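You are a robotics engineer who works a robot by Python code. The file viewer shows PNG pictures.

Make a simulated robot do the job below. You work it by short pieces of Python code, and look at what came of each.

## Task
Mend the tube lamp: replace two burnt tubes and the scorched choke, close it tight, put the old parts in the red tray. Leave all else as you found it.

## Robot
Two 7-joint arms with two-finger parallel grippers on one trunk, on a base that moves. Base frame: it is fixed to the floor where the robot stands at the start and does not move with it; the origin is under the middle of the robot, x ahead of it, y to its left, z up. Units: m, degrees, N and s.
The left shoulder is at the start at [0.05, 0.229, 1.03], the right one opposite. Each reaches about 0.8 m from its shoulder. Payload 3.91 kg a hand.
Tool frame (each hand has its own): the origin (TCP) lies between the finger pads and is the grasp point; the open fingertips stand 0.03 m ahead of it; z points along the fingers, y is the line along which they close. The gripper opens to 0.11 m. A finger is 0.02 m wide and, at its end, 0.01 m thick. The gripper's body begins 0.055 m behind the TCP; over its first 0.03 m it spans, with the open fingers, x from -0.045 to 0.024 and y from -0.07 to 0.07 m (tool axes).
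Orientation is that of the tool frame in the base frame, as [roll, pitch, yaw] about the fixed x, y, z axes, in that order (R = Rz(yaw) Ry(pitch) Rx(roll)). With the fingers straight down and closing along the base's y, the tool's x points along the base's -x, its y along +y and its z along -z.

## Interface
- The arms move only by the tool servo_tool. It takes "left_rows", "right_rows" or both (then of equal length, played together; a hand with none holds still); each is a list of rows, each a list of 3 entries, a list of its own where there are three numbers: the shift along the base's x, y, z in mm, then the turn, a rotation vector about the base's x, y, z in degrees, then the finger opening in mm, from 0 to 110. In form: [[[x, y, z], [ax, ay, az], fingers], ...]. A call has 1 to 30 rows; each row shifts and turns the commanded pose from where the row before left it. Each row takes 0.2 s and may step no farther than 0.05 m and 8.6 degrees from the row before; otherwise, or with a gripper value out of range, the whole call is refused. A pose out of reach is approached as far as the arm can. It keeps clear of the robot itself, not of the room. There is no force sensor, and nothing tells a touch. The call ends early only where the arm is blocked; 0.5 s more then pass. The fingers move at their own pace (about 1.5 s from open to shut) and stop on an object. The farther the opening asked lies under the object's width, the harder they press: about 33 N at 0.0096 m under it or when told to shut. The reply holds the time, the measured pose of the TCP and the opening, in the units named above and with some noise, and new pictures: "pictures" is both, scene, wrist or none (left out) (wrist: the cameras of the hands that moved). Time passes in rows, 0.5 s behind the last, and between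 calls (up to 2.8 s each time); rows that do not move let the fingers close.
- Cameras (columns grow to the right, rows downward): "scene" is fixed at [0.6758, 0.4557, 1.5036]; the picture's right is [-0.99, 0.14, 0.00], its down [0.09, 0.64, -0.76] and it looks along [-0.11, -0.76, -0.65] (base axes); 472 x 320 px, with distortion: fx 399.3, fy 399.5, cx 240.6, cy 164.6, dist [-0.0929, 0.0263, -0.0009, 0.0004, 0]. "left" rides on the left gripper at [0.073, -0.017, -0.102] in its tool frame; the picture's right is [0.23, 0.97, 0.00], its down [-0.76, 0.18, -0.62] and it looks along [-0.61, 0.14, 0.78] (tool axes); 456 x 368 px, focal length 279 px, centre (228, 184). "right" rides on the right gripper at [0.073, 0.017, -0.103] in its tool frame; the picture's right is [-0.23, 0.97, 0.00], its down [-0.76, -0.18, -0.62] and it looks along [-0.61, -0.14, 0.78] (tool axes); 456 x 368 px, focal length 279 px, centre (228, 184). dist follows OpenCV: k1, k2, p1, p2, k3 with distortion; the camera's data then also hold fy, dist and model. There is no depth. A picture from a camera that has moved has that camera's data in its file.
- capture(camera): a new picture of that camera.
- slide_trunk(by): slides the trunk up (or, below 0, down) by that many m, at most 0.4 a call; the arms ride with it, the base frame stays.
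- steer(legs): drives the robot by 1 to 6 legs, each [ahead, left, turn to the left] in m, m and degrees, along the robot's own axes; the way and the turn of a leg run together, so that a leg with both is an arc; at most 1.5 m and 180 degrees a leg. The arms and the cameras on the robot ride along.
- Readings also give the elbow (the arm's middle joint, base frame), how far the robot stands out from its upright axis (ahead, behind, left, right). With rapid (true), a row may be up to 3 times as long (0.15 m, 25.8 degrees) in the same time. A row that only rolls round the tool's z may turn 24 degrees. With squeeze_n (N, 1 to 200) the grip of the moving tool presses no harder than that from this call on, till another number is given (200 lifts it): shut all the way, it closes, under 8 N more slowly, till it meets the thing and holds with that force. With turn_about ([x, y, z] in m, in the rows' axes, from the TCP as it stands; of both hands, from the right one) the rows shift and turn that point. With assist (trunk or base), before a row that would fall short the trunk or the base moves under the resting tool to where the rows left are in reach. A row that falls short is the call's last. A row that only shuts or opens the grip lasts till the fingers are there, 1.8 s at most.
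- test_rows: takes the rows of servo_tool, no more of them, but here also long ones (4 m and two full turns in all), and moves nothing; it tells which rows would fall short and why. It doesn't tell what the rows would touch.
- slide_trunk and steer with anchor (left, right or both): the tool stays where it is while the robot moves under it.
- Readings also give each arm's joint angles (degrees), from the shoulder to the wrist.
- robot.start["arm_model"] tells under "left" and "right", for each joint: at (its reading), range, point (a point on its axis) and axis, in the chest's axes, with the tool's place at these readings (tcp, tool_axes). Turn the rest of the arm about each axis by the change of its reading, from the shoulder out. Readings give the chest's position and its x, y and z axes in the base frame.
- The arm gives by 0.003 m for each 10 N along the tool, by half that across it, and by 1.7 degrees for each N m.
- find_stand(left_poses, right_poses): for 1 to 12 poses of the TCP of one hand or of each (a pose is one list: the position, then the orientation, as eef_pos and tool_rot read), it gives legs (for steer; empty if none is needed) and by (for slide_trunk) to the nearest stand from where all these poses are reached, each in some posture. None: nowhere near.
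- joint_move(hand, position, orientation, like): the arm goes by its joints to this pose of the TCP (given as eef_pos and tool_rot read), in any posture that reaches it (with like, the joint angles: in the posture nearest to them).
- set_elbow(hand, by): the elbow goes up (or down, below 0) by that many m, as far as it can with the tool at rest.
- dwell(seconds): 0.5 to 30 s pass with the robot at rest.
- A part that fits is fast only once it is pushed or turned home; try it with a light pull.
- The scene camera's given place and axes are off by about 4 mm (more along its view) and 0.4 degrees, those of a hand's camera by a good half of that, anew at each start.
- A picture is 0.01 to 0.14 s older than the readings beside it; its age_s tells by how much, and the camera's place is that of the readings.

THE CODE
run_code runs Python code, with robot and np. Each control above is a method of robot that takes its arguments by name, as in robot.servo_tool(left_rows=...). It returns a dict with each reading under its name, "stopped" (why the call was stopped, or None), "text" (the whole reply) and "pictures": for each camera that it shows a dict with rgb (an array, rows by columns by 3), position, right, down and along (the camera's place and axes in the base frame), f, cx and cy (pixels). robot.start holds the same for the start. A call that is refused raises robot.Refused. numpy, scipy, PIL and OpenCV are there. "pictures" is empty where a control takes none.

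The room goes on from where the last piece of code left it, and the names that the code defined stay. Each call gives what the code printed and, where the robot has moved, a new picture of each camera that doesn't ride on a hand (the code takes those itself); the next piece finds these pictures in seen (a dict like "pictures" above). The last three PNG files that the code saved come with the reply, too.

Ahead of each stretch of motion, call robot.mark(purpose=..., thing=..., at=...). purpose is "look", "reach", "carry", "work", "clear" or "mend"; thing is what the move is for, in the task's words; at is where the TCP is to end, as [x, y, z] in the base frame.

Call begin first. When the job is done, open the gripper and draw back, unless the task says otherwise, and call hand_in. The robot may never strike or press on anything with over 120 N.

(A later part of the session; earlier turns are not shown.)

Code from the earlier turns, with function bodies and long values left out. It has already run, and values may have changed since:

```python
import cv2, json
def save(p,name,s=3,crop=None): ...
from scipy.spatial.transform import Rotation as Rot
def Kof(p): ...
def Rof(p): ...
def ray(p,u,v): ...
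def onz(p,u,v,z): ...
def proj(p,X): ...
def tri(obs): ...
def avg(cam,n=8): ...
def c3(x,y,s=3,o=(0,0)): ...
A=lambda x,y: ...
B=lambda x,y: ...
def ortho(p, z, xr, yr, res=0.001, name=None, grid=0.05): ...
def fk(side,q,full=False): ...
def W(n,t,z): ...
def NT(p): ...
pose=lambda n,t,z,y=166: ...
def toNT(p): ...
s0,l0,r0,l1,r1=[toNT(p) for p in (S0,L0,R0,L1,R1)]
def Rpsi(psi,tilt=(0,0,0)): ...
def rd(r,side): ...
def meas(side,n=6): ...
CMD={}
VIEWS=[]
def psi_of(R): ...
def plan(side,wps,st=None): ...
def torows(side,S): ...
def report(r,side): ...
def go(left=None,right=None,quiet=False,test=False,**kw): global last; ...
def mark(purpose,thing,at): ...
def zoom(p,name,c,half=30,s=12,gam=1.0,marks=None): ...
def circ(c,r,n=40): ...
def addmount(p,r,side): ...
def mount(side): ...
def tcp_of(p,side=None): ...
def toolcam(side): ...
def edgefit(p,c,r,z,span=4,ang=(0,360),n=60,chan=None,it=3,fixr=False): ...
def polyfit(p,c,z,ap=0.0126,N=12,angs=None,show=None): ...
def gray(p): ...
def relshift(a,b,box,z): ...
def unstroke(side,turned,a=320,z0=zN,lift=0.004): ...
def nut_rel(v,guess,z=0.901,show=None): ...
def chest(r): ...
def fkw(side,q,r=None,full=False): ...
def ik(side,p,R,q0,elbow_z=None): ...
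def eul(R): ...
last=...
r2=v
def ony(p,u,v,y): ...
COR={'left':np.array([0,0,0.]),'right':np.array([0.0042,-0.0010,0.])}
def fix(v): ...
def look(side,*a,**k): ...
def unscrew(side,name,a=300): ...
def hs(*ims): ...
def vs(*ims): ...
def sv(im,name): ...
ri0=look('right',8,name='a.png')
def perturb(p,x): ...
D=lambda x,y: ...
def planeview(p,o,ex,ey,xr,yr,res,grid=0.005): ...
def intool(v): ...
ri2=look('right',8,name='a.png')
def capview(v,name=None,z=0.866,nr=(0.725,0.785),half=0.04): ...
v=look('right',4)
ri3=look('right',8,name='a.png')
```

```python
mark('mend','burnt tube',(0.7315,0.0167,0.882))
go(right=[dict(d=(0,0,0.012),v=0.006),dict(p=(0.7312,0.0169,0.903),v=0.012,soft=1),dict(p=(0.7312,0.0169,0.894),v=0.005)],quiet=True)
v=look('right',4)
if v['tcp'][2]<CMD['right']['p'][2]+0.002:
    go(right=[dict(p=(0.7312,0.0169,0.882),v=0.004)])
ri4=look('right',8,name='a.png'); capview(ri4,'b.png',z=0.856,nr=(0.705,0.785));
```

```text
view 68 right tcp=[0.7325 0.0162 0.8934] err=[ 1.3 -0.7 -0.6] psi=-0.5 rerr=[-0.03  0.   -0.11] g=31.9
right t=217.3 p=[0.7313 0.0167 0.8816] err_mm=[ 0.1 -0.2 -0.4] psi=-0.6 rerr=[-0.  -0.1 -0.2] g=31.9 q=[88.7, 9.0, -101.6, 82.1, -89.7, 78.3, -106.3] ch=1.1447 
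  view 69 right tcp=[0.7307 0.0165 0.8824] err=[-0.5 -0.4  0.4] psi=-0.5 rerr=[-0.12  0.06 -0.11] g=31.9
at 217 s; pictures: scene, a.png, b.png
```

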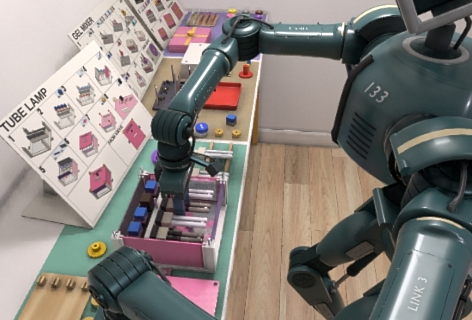

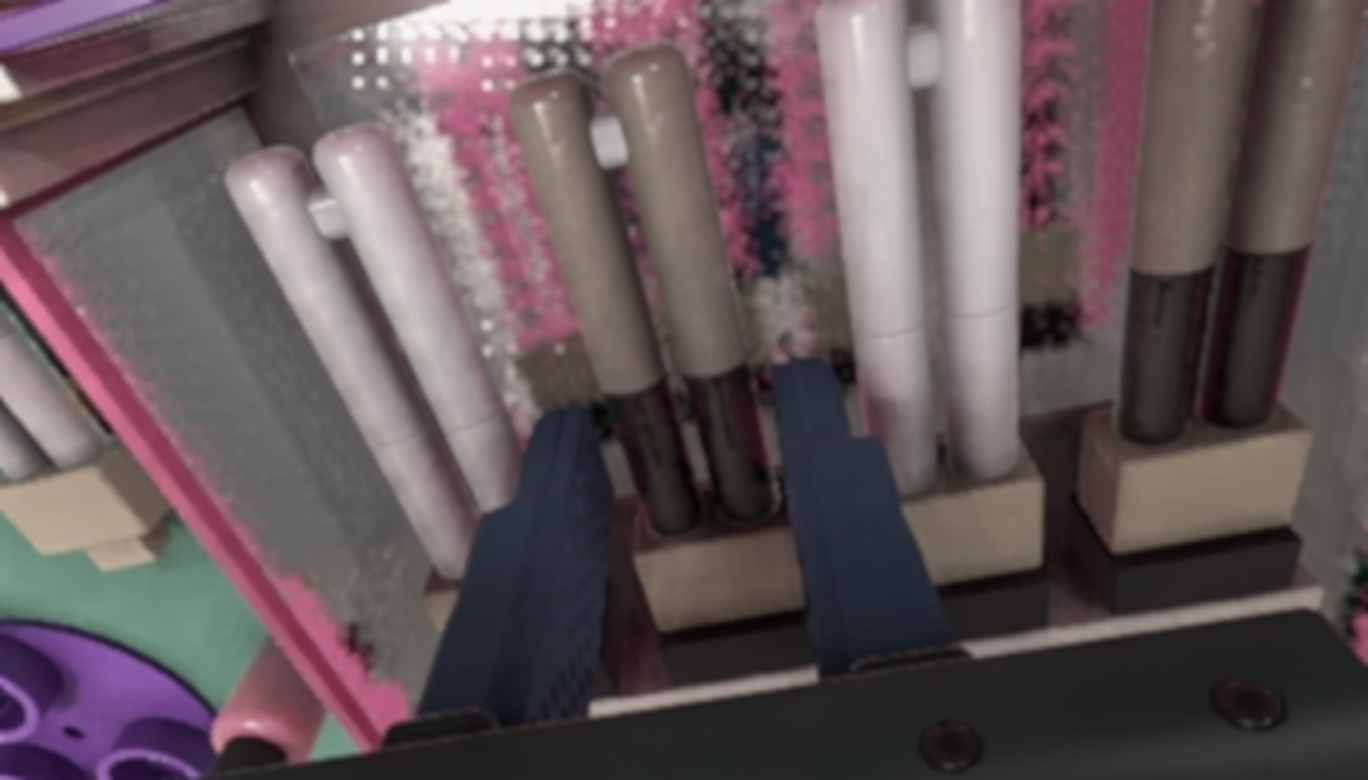

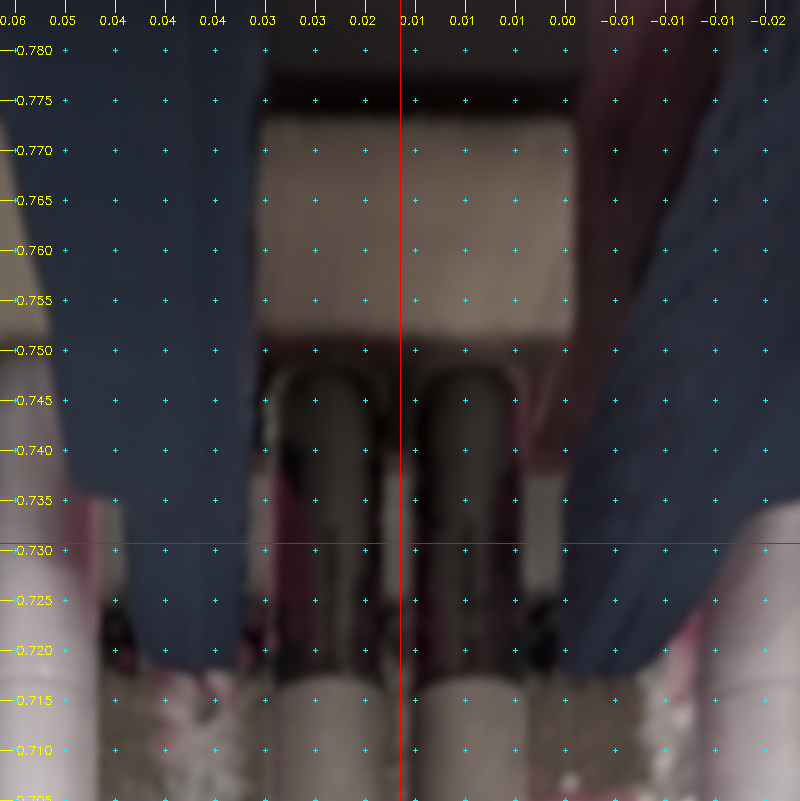

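```python
go(right=[dict(g=0,gnow=1)],squeeze_n=22)
t2_seat=look('right',8,name='a.png')
ax=np.array([np.cos(np.radians(-0.4)),np.sin(np.radians(-0.4)),0])
mark('work','burnt tube',CMD['right']['p']-ax*0.013)
go(right=[dict(d=-ax*0.010,v=0.0025)])
t2_out=look('right',8,name='b.png')
```

```text
right t=218.2 p=[0.7329 0.0179 0.8827] err_mm=[1.7 1.  0.7] psi=-0.3 rerr=[ 0.2 -0.   0.1] g=24.1 q=[88.7, 9.0, -101.5, 82.1, -89.7, 78.1, -106.3] ch=1.1447 
  view 70 right tcp=[0.7305 0.018  0.8826] err=[-0.7  1.1  0.6] psi=-0.5 rerr=[ 0.07 -0.07 -0.08] g=24.1
right t=219.3 p=[0.7222 0.0161 0.8811] err_mm=[ 1.  -0.9 -0.9] psi=-0.4 rerr=[ 0.1 -0.   0. ] g=24.1 q=[88.8, 9.7, -101.7, 84.7, -90.1, 78.0, -104.4] ch=1.1447 
  view 71 right tcp=[0.7212 0.0159 0.8807] err=[ 0.  -1.1 -1.3] psi=-0.5 rerr=[ 0.06 -0.13 -0.07] g=24.1
at 219 s; pictures: scene, a.png, b.png
```

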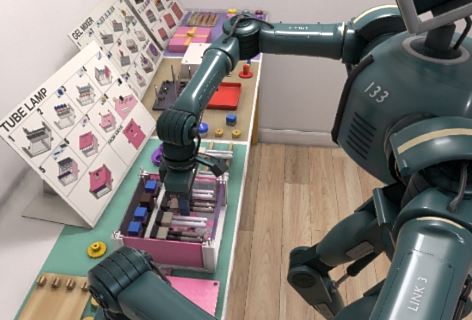

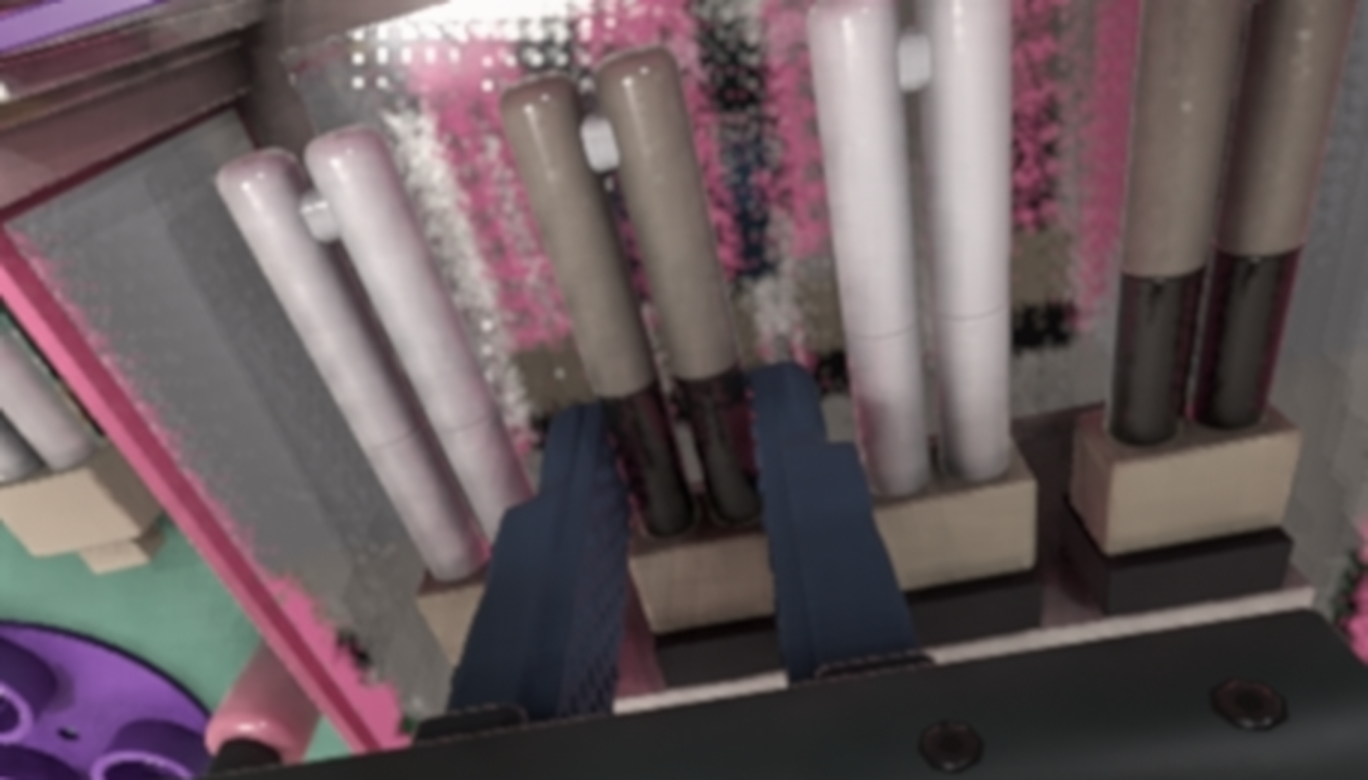

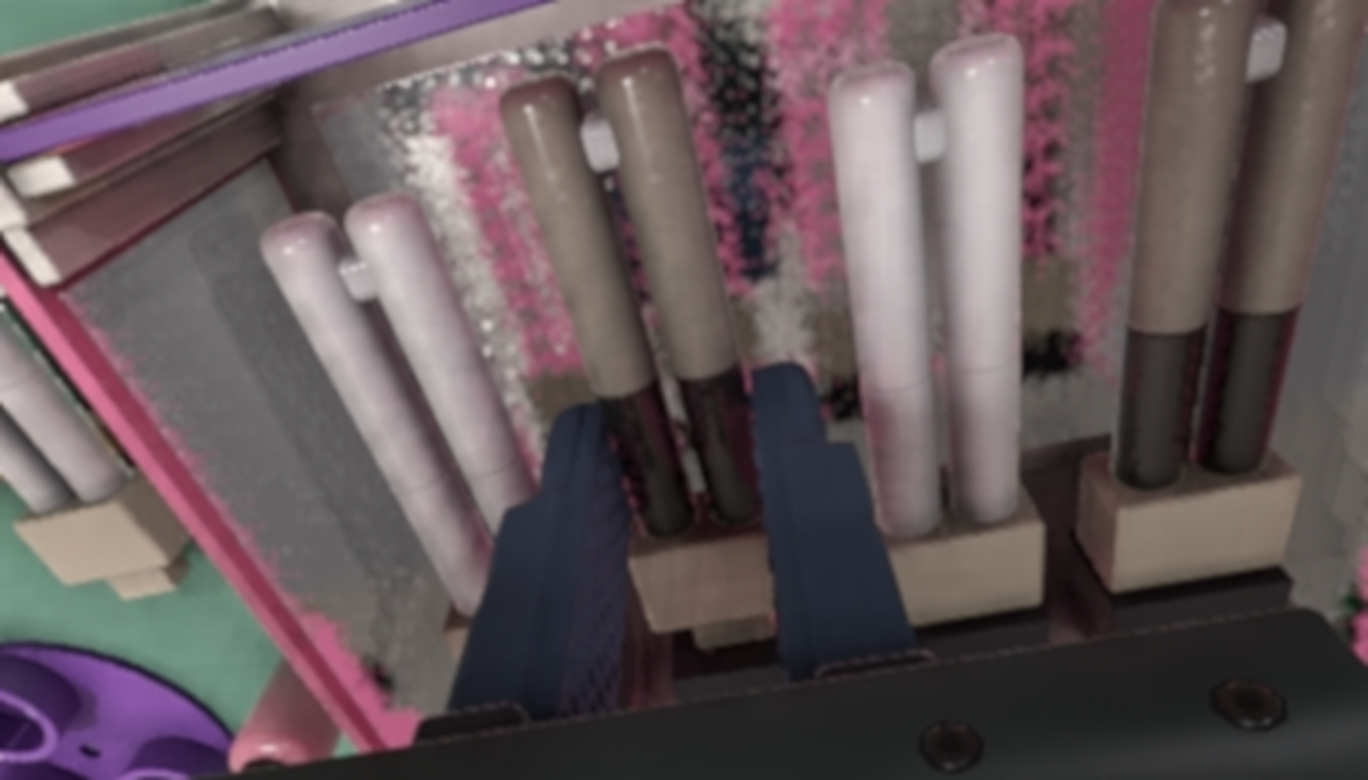

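```python
print('panel inner top edge',onz(t2_out,*c3(300,80),0.883),onz(t2_out,*c3(530,8),0.883))
print('tube end',onz(t2_out,*c3(545,72),0.856),onz(t2_out,*c3(640,44),0.856))
a=ortho(ri0,0.822,(0.64,0.78),(-0.26,-0.10),0.0002,None,0.01)
b=ortho(r2,0.822,(0.64,0.78),(-0.18,-0.10),0.0002,None,0.01)
vv=VIEWS[42]
c=ortho(vv,0.822,(0.64,0.78),(-0.18,-0.10),0.0002,None,0.01)
sv(hs(a,b,c),'a.png')
print(tri([(ri0,*c3(391,419)),(vv,*c3(177,308)),(r2,*c3(415,21))]))
print(tri([(ri0,*c3(420,432)),(vv,*c3(192,348)),(r2,*c3(389,39))]))
```

```text
panel inner top edge [ 0.6501 -0.0101  0.883 ] [0.6498 0.0157 0.883 ]
tube end [0.6586 0.0105 0.856 ] [0.6585 0.0236 0.856 ]
(array([ 0.7431, -0.1508,  0.8255]), [2.3, 1.1, 1.8])
(array([ 0.7531, -0.1439,  0.8226]), [2.7, 1.1, 2.0])
at 219 s; pictures: a.png
```

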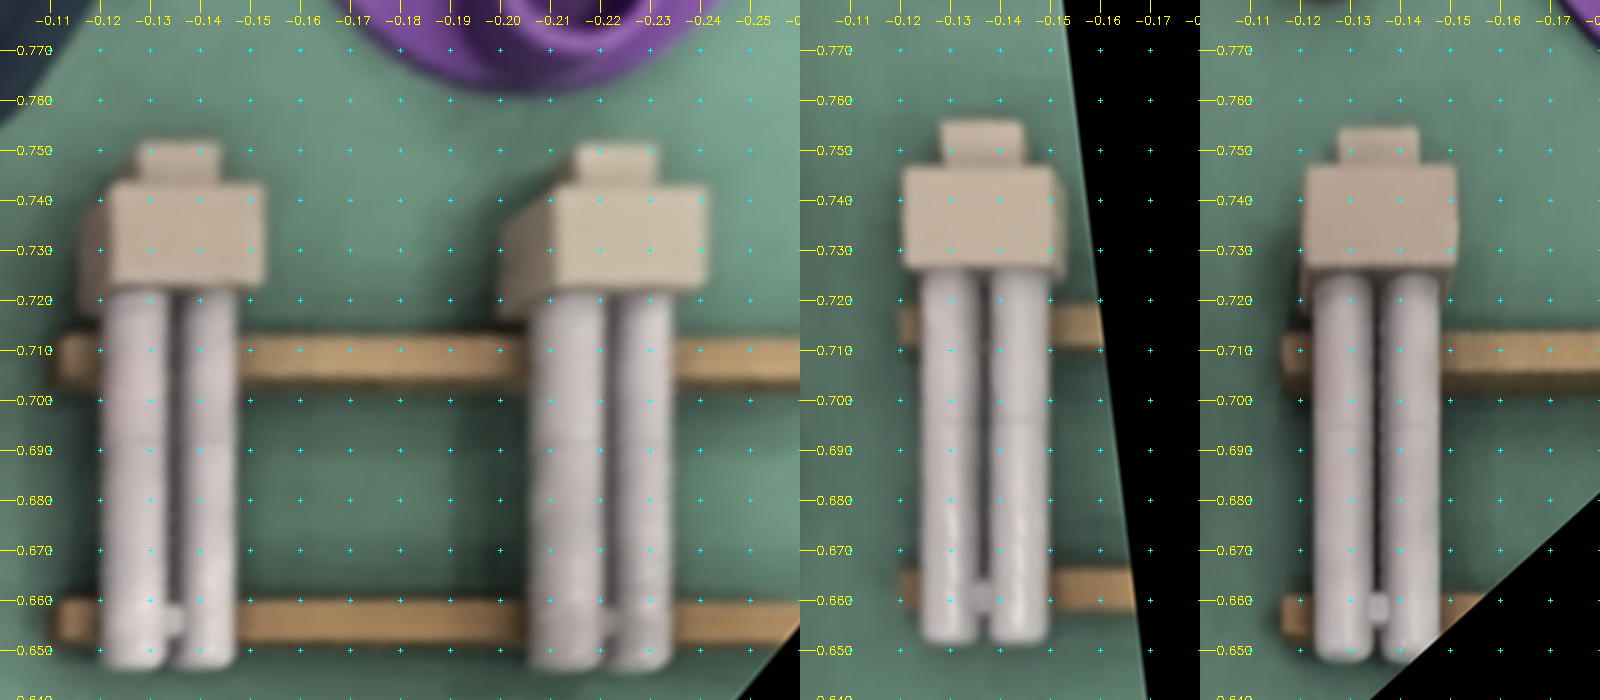

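```python
COR['right']=np.array([0.0042,-0.0002,0.])
go(right=[dict(d=-ax*0.004+np.array([0,0.0005,0.0005]),v=0.003),dict(d=(0,0,0.025),v=0.007)],quiet=True)
t2_up=look('right',6,name='b.png')
mark('carry','burnt tube',(0.730,-0.578,0.839))
wp=[dict(d=(0,0,0.05),v=0.025,soft=1),dict(p=(0.715,-0.06,0.975),v=0.035,soft=1),dict(p=(0.715,-0.50,0.96),v=0.045,soft=1,R=Rpsi(0,(0,-2.5,0))),dict(p=(0.728,-0.576,0.90),v=0.03)]
go(right=wp,test=True)
go(right=wp)
tr1=look('right',6,name='a.png')
```

```text
view 72 right tcp=[0.7177 0.0165 0.9085] err=[ 0.5 -1.   1. ] psi=-0.5 rerr=[ 0.03 -0.06 -0.12] g=24.1
19 rows; right hand would fall short: row 16, 17, 18, 19 (row 16: joint 7 at its end (1 is at the shoulder); short by 0.011 m and 0.0 degrees; another posture of the arm reaches the last pose; with assist the robot looks for a place from which the rows are in reach)
right t=224.6 p=[ 0.7189 -0.5083  0.9484] err_mm=[-9.1 67.7 48.4] psi=-0.2 rerr=[-0.1  0.2 -0.2] g=24.1 q=[95.2, 76.3, -97.7, 83.5, -88.9, 85.2, -172.8] ch=1.1461 
  view 73 right tcp=[ 0.7186 -0.5095  0.9493] err=[-9.4 66.5 49.3] psi=-0.1 rerr=[-0.08  0.13 -0.13] g=24.1
at 225 s; pictures: scene, b.png, a.png
```

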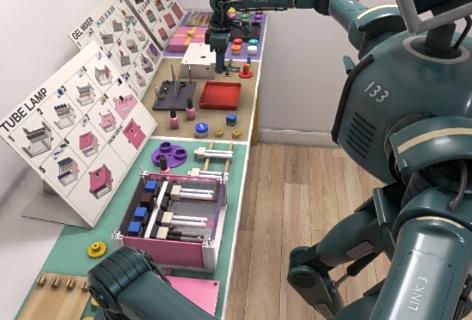

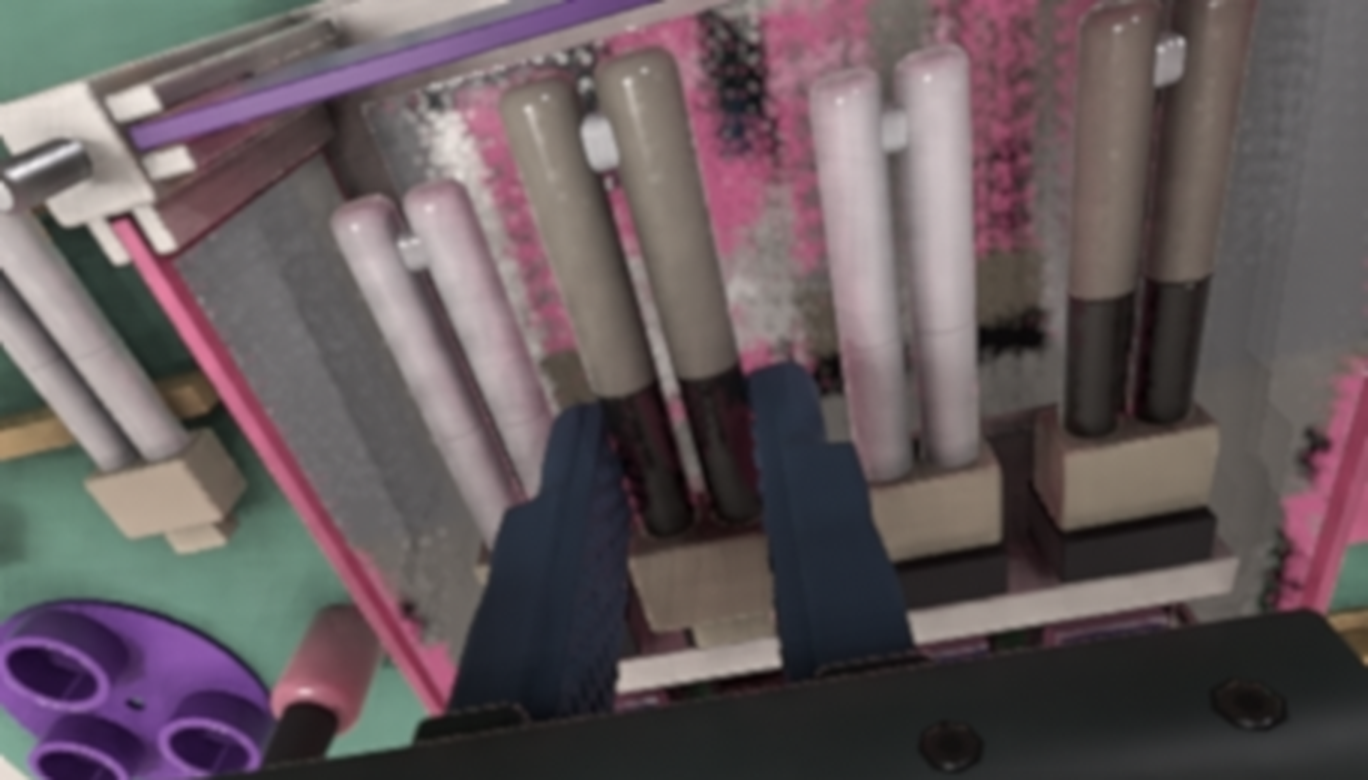

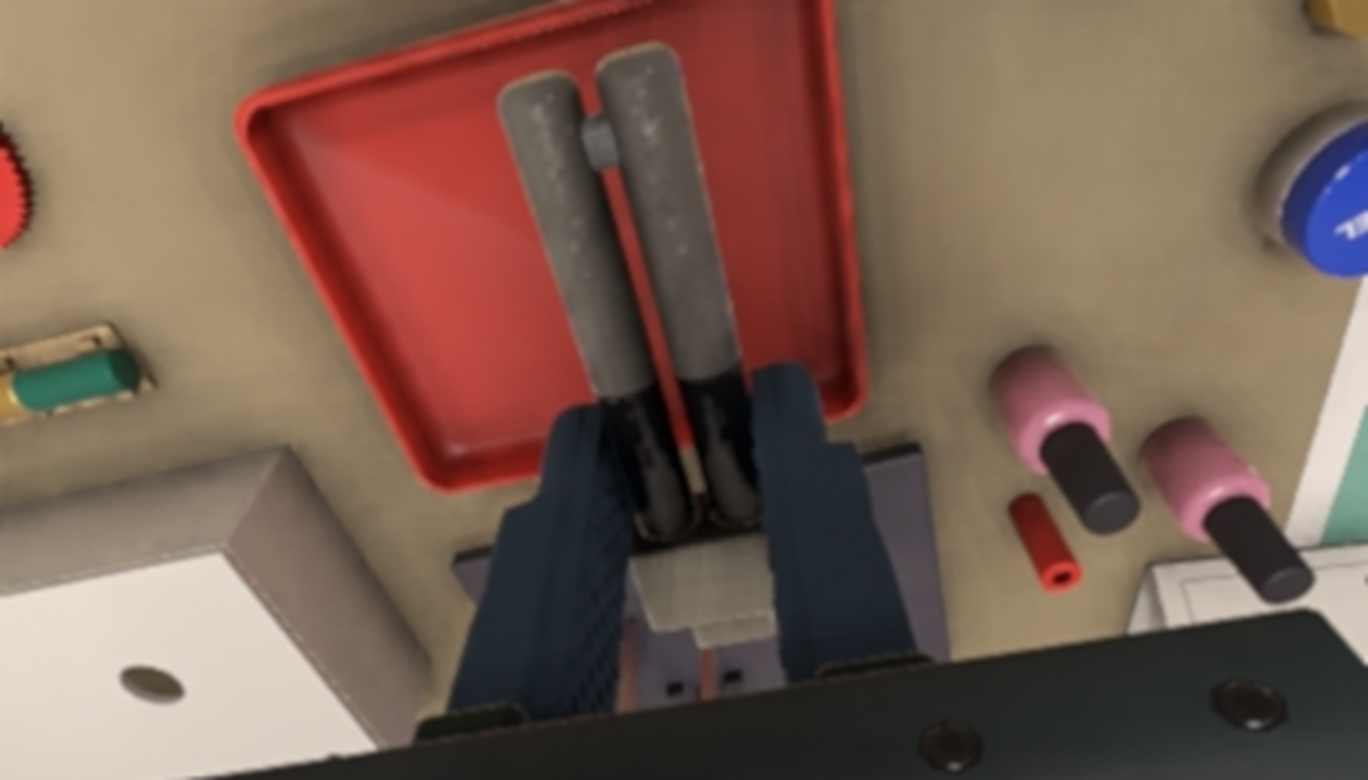

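```python
print(last['text'])
r1['side']='right'; r1['tcp'],r1['Rt']=tcp_of(r1); fix(r1)
print(tri([(tr1,*c3(243,108)),(r1,*c3(110,288))]),tri([(tr1,*c3(437,490)),(r1,*c3(230,475))]),tri([(tr1,*c3(862,412)),(r1,*c3(452,431))]))
a=ortho(tr1,0.82,(0.63,0.84),(-0.68,-0.38),0.0004,None,0.02); b=ortho(r1,0.82,(0.63,0.84),(-0.68,-0.38),0.0004,None,0.02)
sv(hs(a,b),'a.png')
```

```text
time_s: 224.6
left_eef_pos: [0.776, 0.1785, 0.908]
left_tool_rot: [179.9, 0.1, -104.6]
left_grip_width: 0.0285
left_joint angles: [91.2, 68.1, -100.1, 102.1, -91.5, 81.3, -56.4]
left_elbow: [0.5616, 0.3844, 1.143]
right_eef_pos: [0.5746, -0.6671, 0.9484]
right_tool_rot: [-179.9, 2.3, 165.8]
right_grip_width: 0.0241
right_joint angles: [95.2, 76.3, -97.7, 83.5, -88.9, 85.2, -172.8]
right_elbow: [0.2703, -0.6092, 1.1502]
right hand out of reach, approached as far as the arm can: row 16 (row 16: joint 7 at its end (1 is at the shoulder); short by 0.01 m and 0.0 degrees)
right joints allow a turn about the tool's z of: [340.0, 0.0]
trunk travel left (down, up): [-0.366, 0.137]
robot x, y, heading: [0.2607, -0.0628, -14.1]
stands out: [0.497, 0.295, 0.573, 0.579]
chest position: [0.261, -0.0647, 1.1461]
chest axes: [[0.9703, -0.242, 0.0], [0.242, 0.9703, 0.0], [0.0, 0.0, 1.0]]
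(array([ 0.6636, -0.6122,  0.812 ]), [0.7, 0.7]) (array([ 0.7773, -0.6059,  0.8266]), [1.3, 1.3]) (array([ 0.7833, -0.4672,  0.8206]), [2.0, 2.0])
at 225 s; pictures: a.png
```

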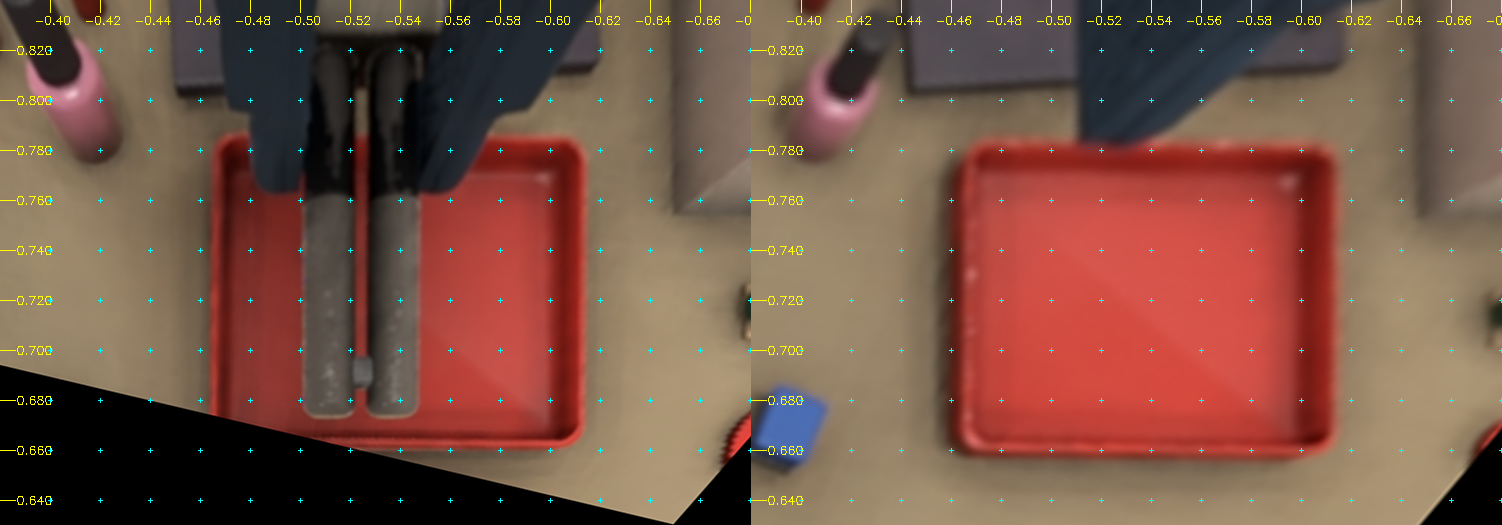

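```python
CMD['right']['p']=(tr1['tcp']+rd(last,'right')[0])/2
mark('carry','burnt tube',(0.752,-0.557,0.839))
def safe(**k):
    t=go(test=True,**k)
    if 'every row is in reach' not in t['text']: raise RuntimeError('not in reach')
wp=[dict(p=(0.752,-0.557,0.868),R=Rpsi(-90,(-2.5,0,0)),av=8.4)]
safe(right=wp); go(right=wp)
tr2=look('right',6,name='a.png')
ortho(tr2,0.82,(0.63,0.84),(-0.68,-0.42),0.0003,'b.png',0.02);
```

```text
11 rows; every row is in reach
right t=227.3 p=[ 0.7514 -0.5567  0.8664] err_mm=[-0.6  0.3 -1.6] psi=-90.3 rerr=[ 0.2  0.2 -0.3] g=24.1 q=[82.8, 65.7, -97.4, 60.9, -88.2, 76.3, -94.3] ch=1.1461 
  view 74 right tcp=[ 0.7504 -0.5571  0.8657] err=[-1.6 -0.1 -2.3] psi=-90.3 rerr=[ 0.07  0.12 -0.28] g=24.1
at 227 s; pictures: scene, a.png, b.png
```

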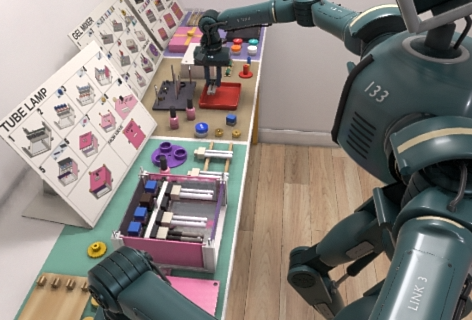

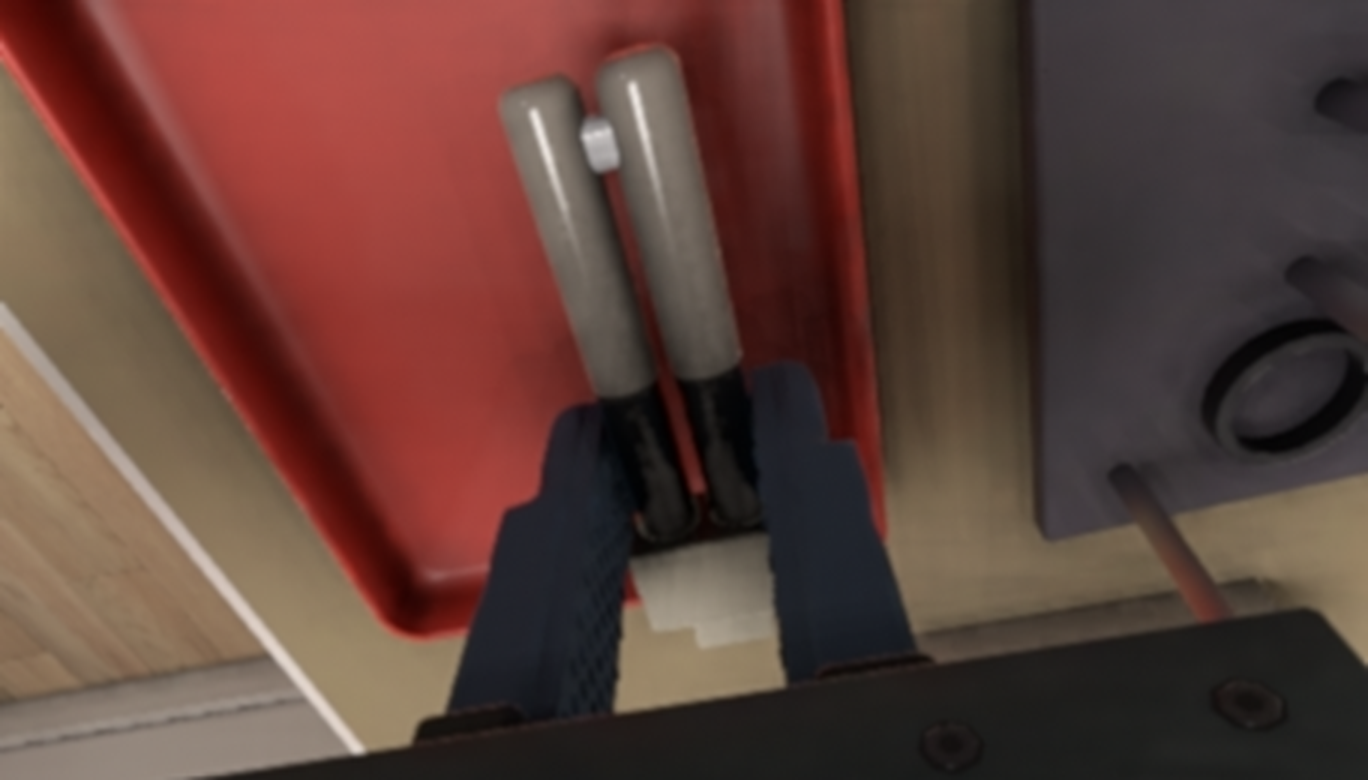

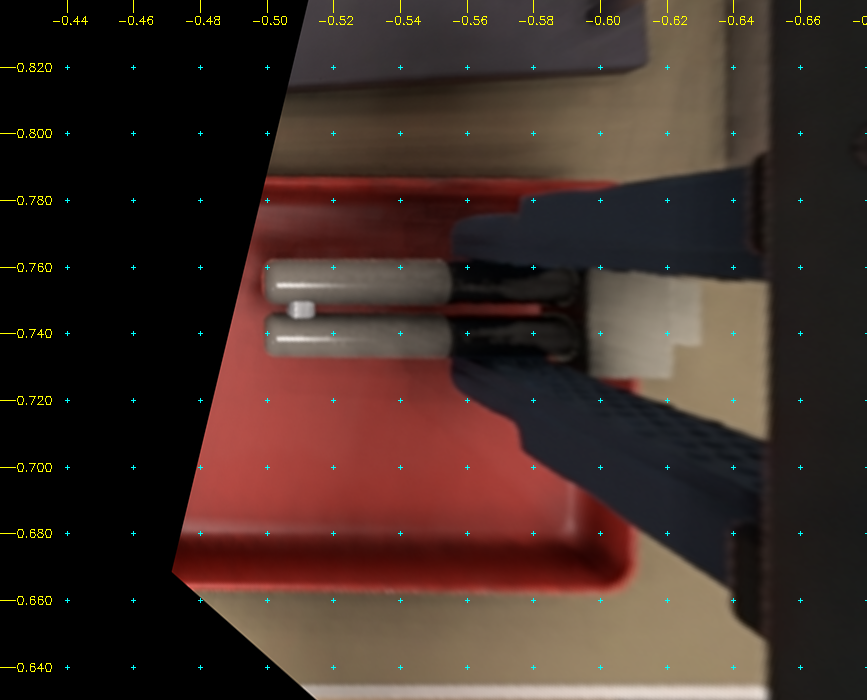

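```python
CMD['right']['p']+=np.array([-0.0008,0,-0.0015])
go(right=[dict(p=(0.751,-0.554,0.848),v=0.01),dict(p=(0.751,-0.554,0.8375),v=0.0035)])
tr3=look('right',6,name='a.png')
```

```text
right t=228.5 p=[ 0.7519 -0.5544  0.8373] err_mm=[ 0.9 -0.4 -0.2] psi=-90.2 rerr=[ 0.2  0.2 -0.2] g=24.1 q=[79.2, 64.3, -97.6, 59.2, -87.5, 72.6, -94.6] ch=1.1461 
  view 75 right tcp=[ 0.7502 -0.5546  0.8367] err=[-0.8 -0.6 -0.8] psi=-90.3 rerr=[ 0.24  0.08 -0.33] g=24.1
at 229 s; pictures: scene, a.png
```

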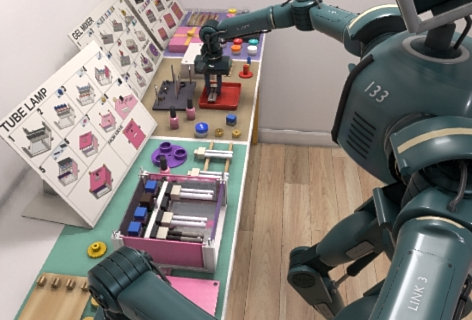

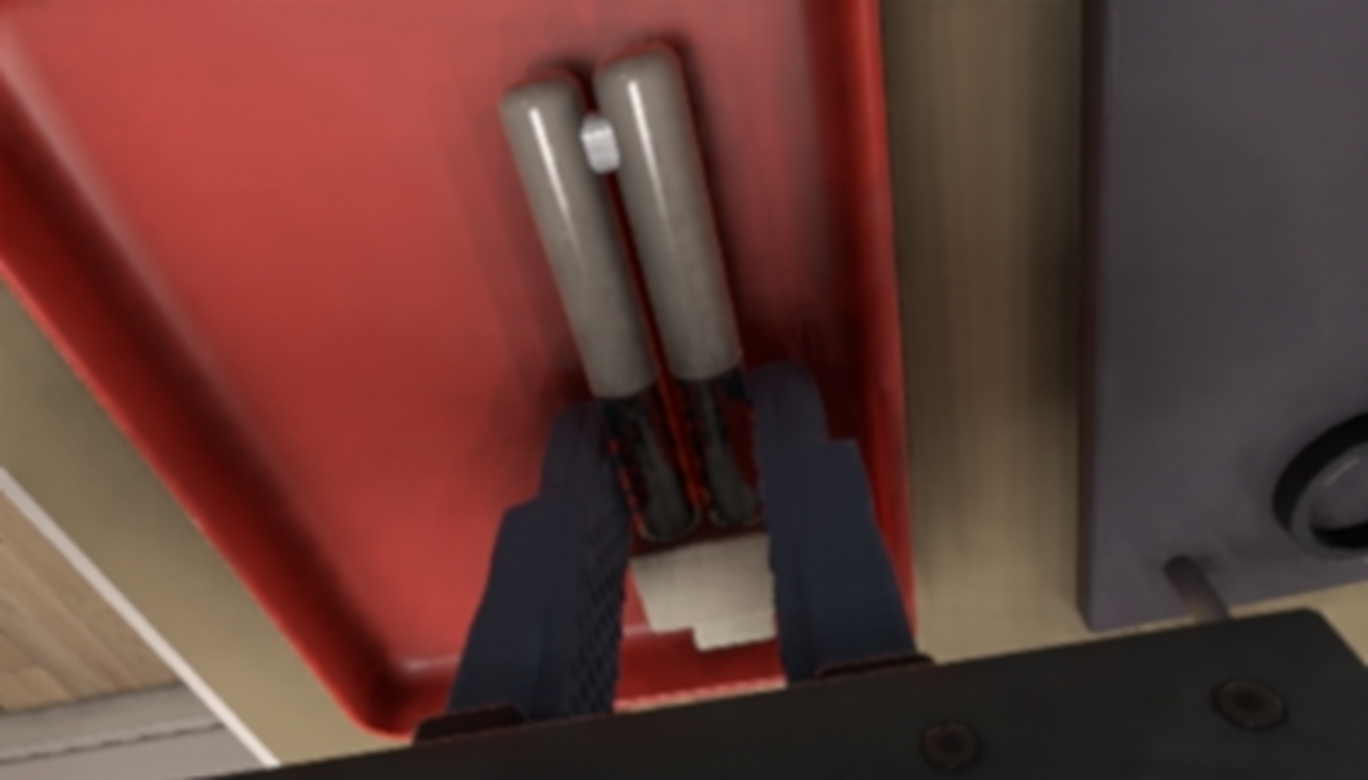

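```python
go(right=[dict(d=(0,0,-0.0018)),dict(n=1)],quiet=True); look('right')
mark('clear','burnt tube',(0.751,-0.554,0.88))
go(right=[dict(g=32,gnow=1),dict(d=(0,0,0.03),v=0.012)],quiet=True)
tr4=look('right',4,name='b.png')
mark('reach','new tube',(0.7127,-0.226,0.8405))
wp=[dict(p=(0.735,-0.52,0.925),R=Rpsi(-70),v=0.03,soft=1),dict(p=(0.705,-0.27,0.935),R=Rpsi(-12),v=0.04,g=36,soft=1),dict(p=(0.7127,-0.226,0.875),R=Rpsi(0),v=0.025)]
safe(right=wp); go(right=wp)
nt1=look('right',8,name='a.png'); capview(nt1,'c.png',z=0.823,nr=(0.64,0.765));
```

```text
view 76 right tcp=[ 0.751  -0.5542  0.8361] err=[-0.  -0.2  0.4] psi=-90.2 rerr=[ 0.1  -0.01 -0.24] g=24.1
  view 77 right tcp=[ 0.7502 -0.5551  0.8656] err=[-0.8 -1.1 -0.1] psi=-90.1 rerr=[ 0.04  0.07 -0.13] g=32.3
14 rows; every row is in reach
right t=233.8 p=[ 0.7127 -0.2256  0.8756] err_mm=[0.  0.4 0.6] psi=-0.6 rerr=[-0.5  0.  -0.6] g=35.5 q=[83.6, 50.7, -96.8, 105.1, -97.2, 80.2, -124.1] ch=1.1458 
  view 78 right tcp=[ 0.7125 -0.2272  0.875 ] err=[-0.2 -1.2 -0. ] psi=-0.6 rerr=[-0.45 -0.   -0.58] g=35.5
at 234 s; pictures: scene, b.png, a.png, c.png
```

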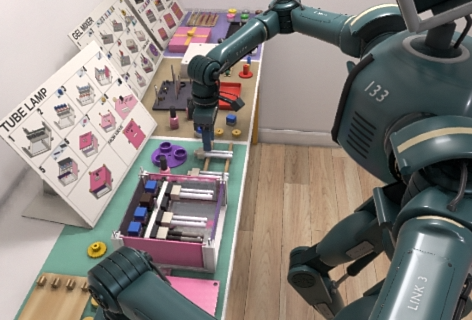

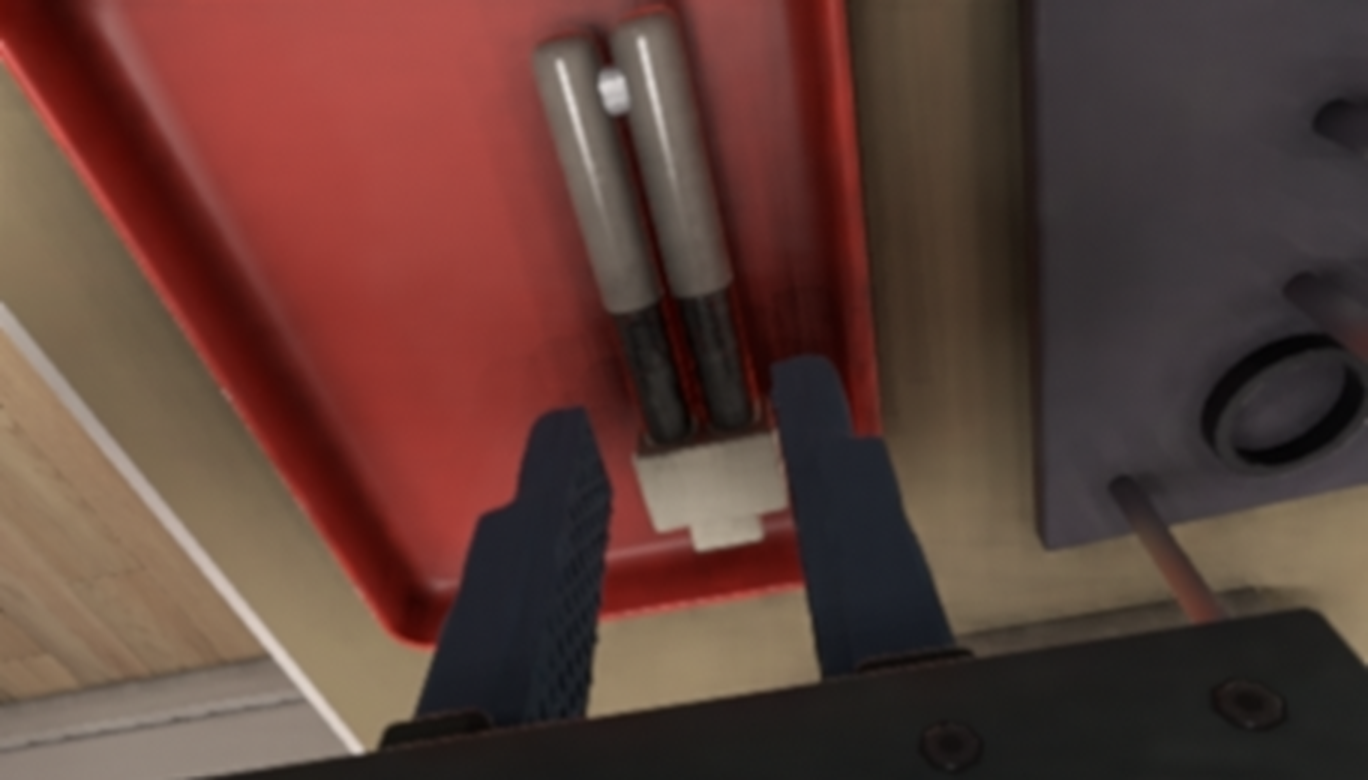

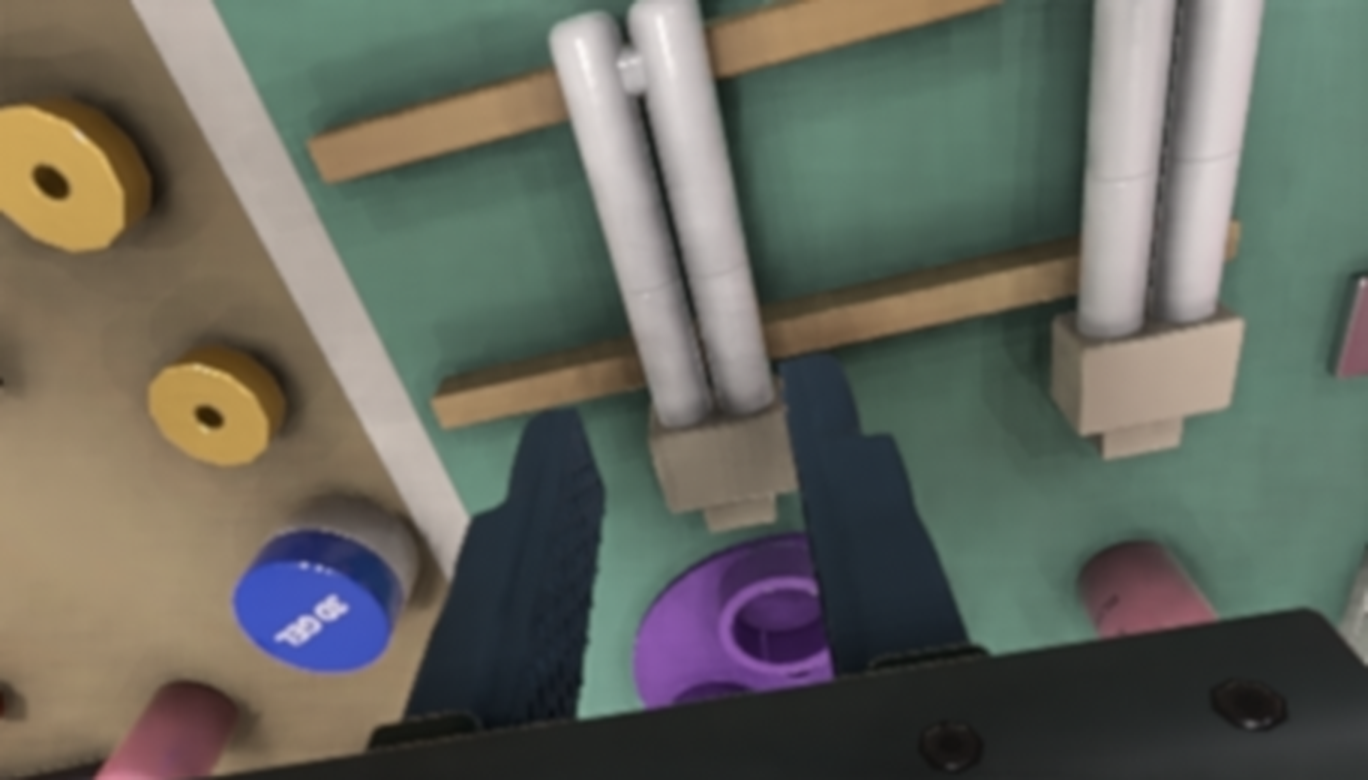

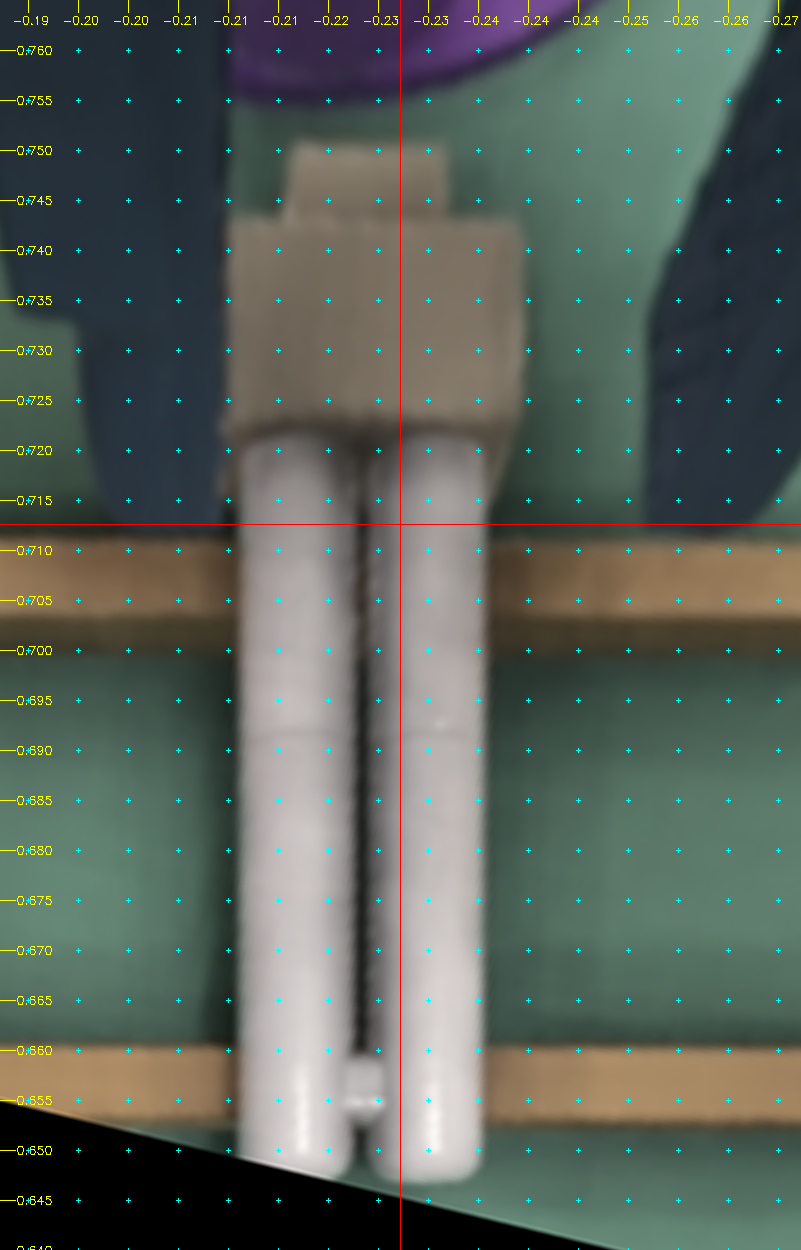

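```python
p=CMD['right']['p']+np.array([-0.0022,0.0024,0])
go(right=[dict(p=(p[0],p[1],0.853),v=0.011,R=Rpsi(0.2,(0.15,0,0)),g=33),dict(p=(p[0],p[1],0.841),v=0.004)])
nt2=look('right',8,name='a.png'); capview(nt2,'c.png',z=0.812,nr=(0.64,0.765));
```

```text
right t=235.3 p=[ 0.711 -0.223  0.842] err_mm=[0.5 0.6 1. ] psi=-0.1 rerr=[-0.4  0.  -0.3] g=33.2 q=[80.1, 49.5, -98.2, 103.5, -100.3, 76.6, -124.2] ch=1.1458 
  view 79 right tcp=[ 0.7106 -0.223   0.8424] err=[0.1 0.6 1.4] psi=-0.0 rerr=[-0.39 -0.09 -0.25] g=33.2
at 235 s; pictures: scene, a.png, c.png
```

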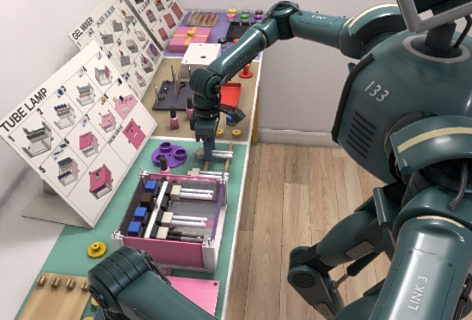

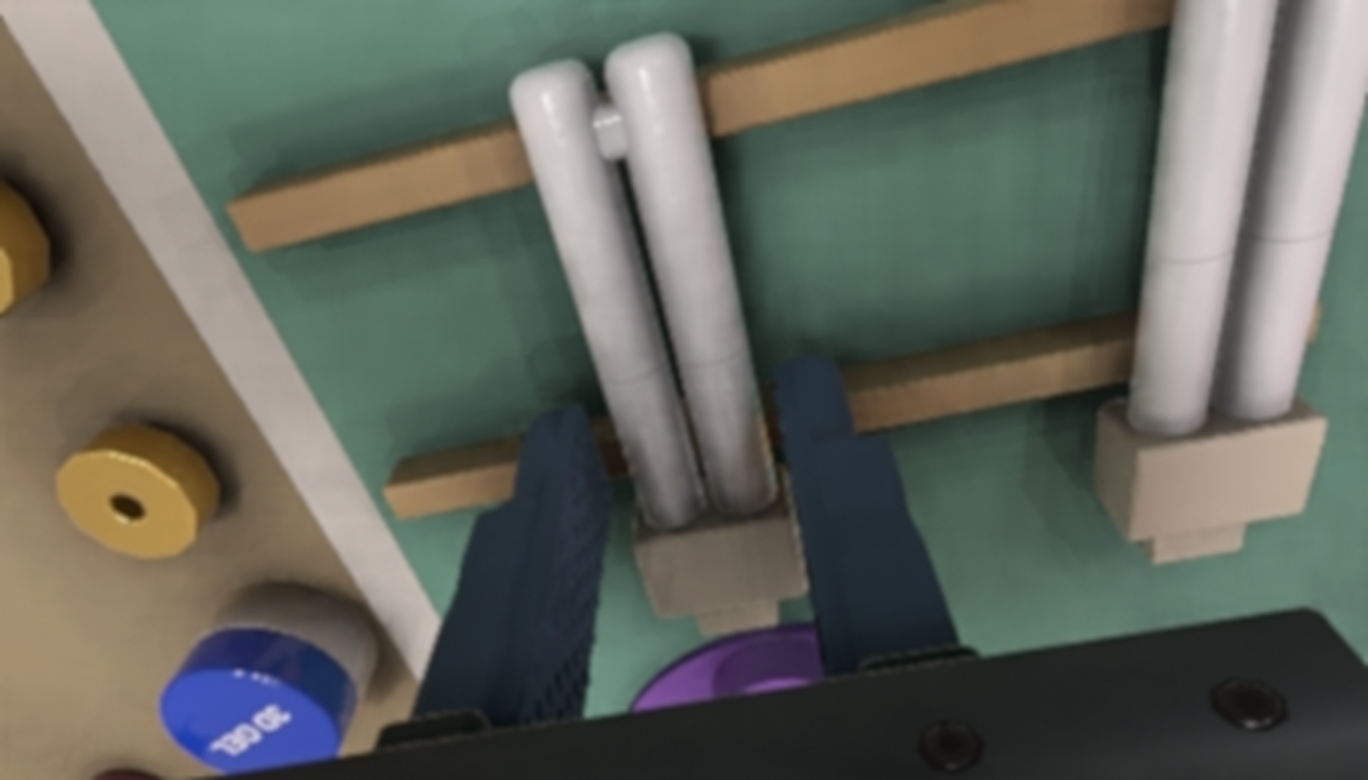

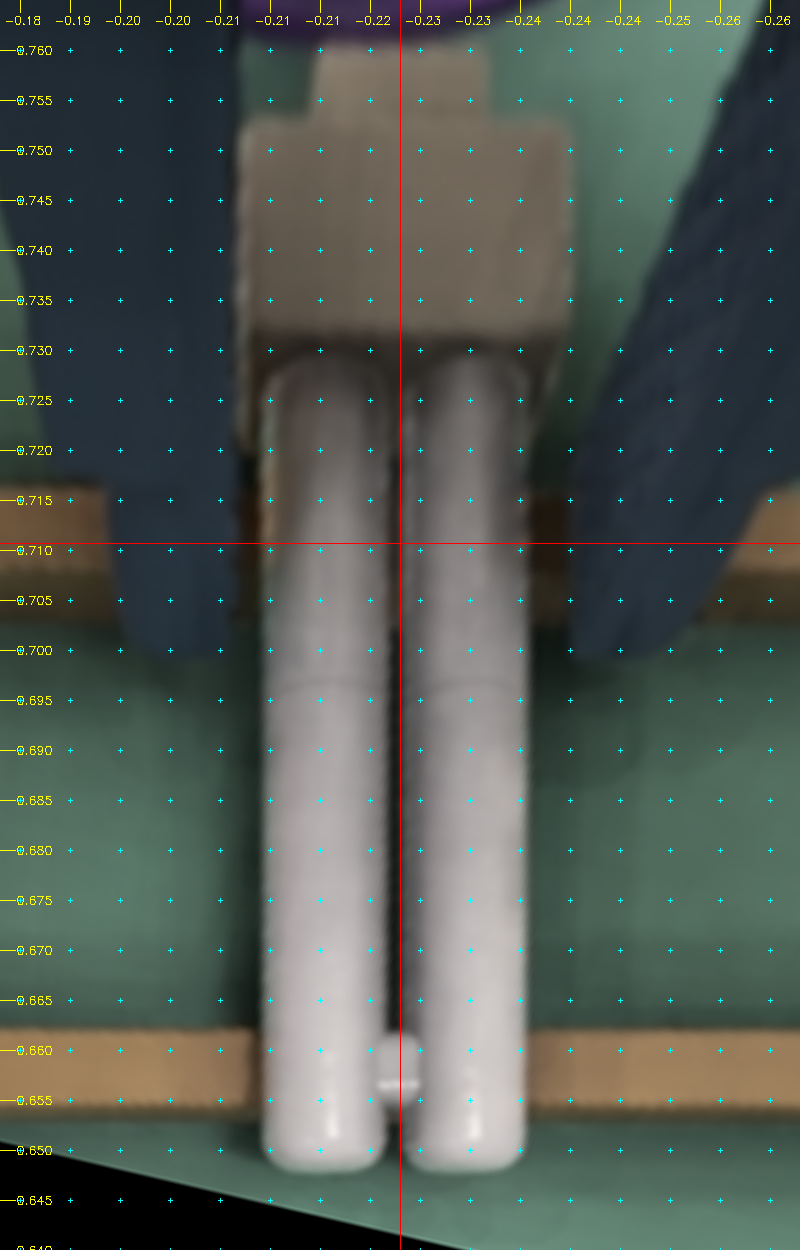

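```python
# re-base the tracked orientation on the measured offset
CMD['right']['R']=Rot.from_rotvec(np.radians([-0.35,0,-0.25])).as_matrix()@CMD['right']['R']
go(right=[dict(d=(0.0003,0.0002,-0.0012),R=Rpsi(0)),dict(n=1),dict(g=0,gnow=1)],squeeze_n=26)
nt3=look('right',8)
mark('carry','new tube',(0.7175,0.0175,0.885))
go(right=[dict(d=(0,0,0.03),v=0.01)],quiet=True)
nt4=look('right',8,name='a.png')
def blend(a,b):
    return np.clip(np.dstack([gray(a),gray(b),gray(b)]).astype(float)*1.3,0,255)
t=dict(nt4);t['rgb']=blend(tr1,nt4); save(t,'b.png',5,(140,0,310,240))
```

```text
right t=236.3 p=[ 0.7128 -0.2248  0.8421] err_mm=[ 2.  -1.4  2.3] psi=-0.1 rerr=[ 0.1 -0.  -0.1] g=24.2 q=[80.0, 49.7, -98.0, 103.4, -100.2, 76.4, -124.5] ch=1.1458 
  view 80 right tcp=[ 0.711  -0.2238  0.8412] err=[ 0.2 -0.4  1.4] psi=-0.1 rerr=[ 0.    0.04 -0.13] g=24.2
  view 81 right tcp=[ 0.7115 -0.2241  0.8712] err=[ 0.7 -0.7  1.4] psi=-0.1 rerr=[-0.08 -0.11 -0.13] g=24.1
at 237 s; pictures: scene, a.png, b.png
```

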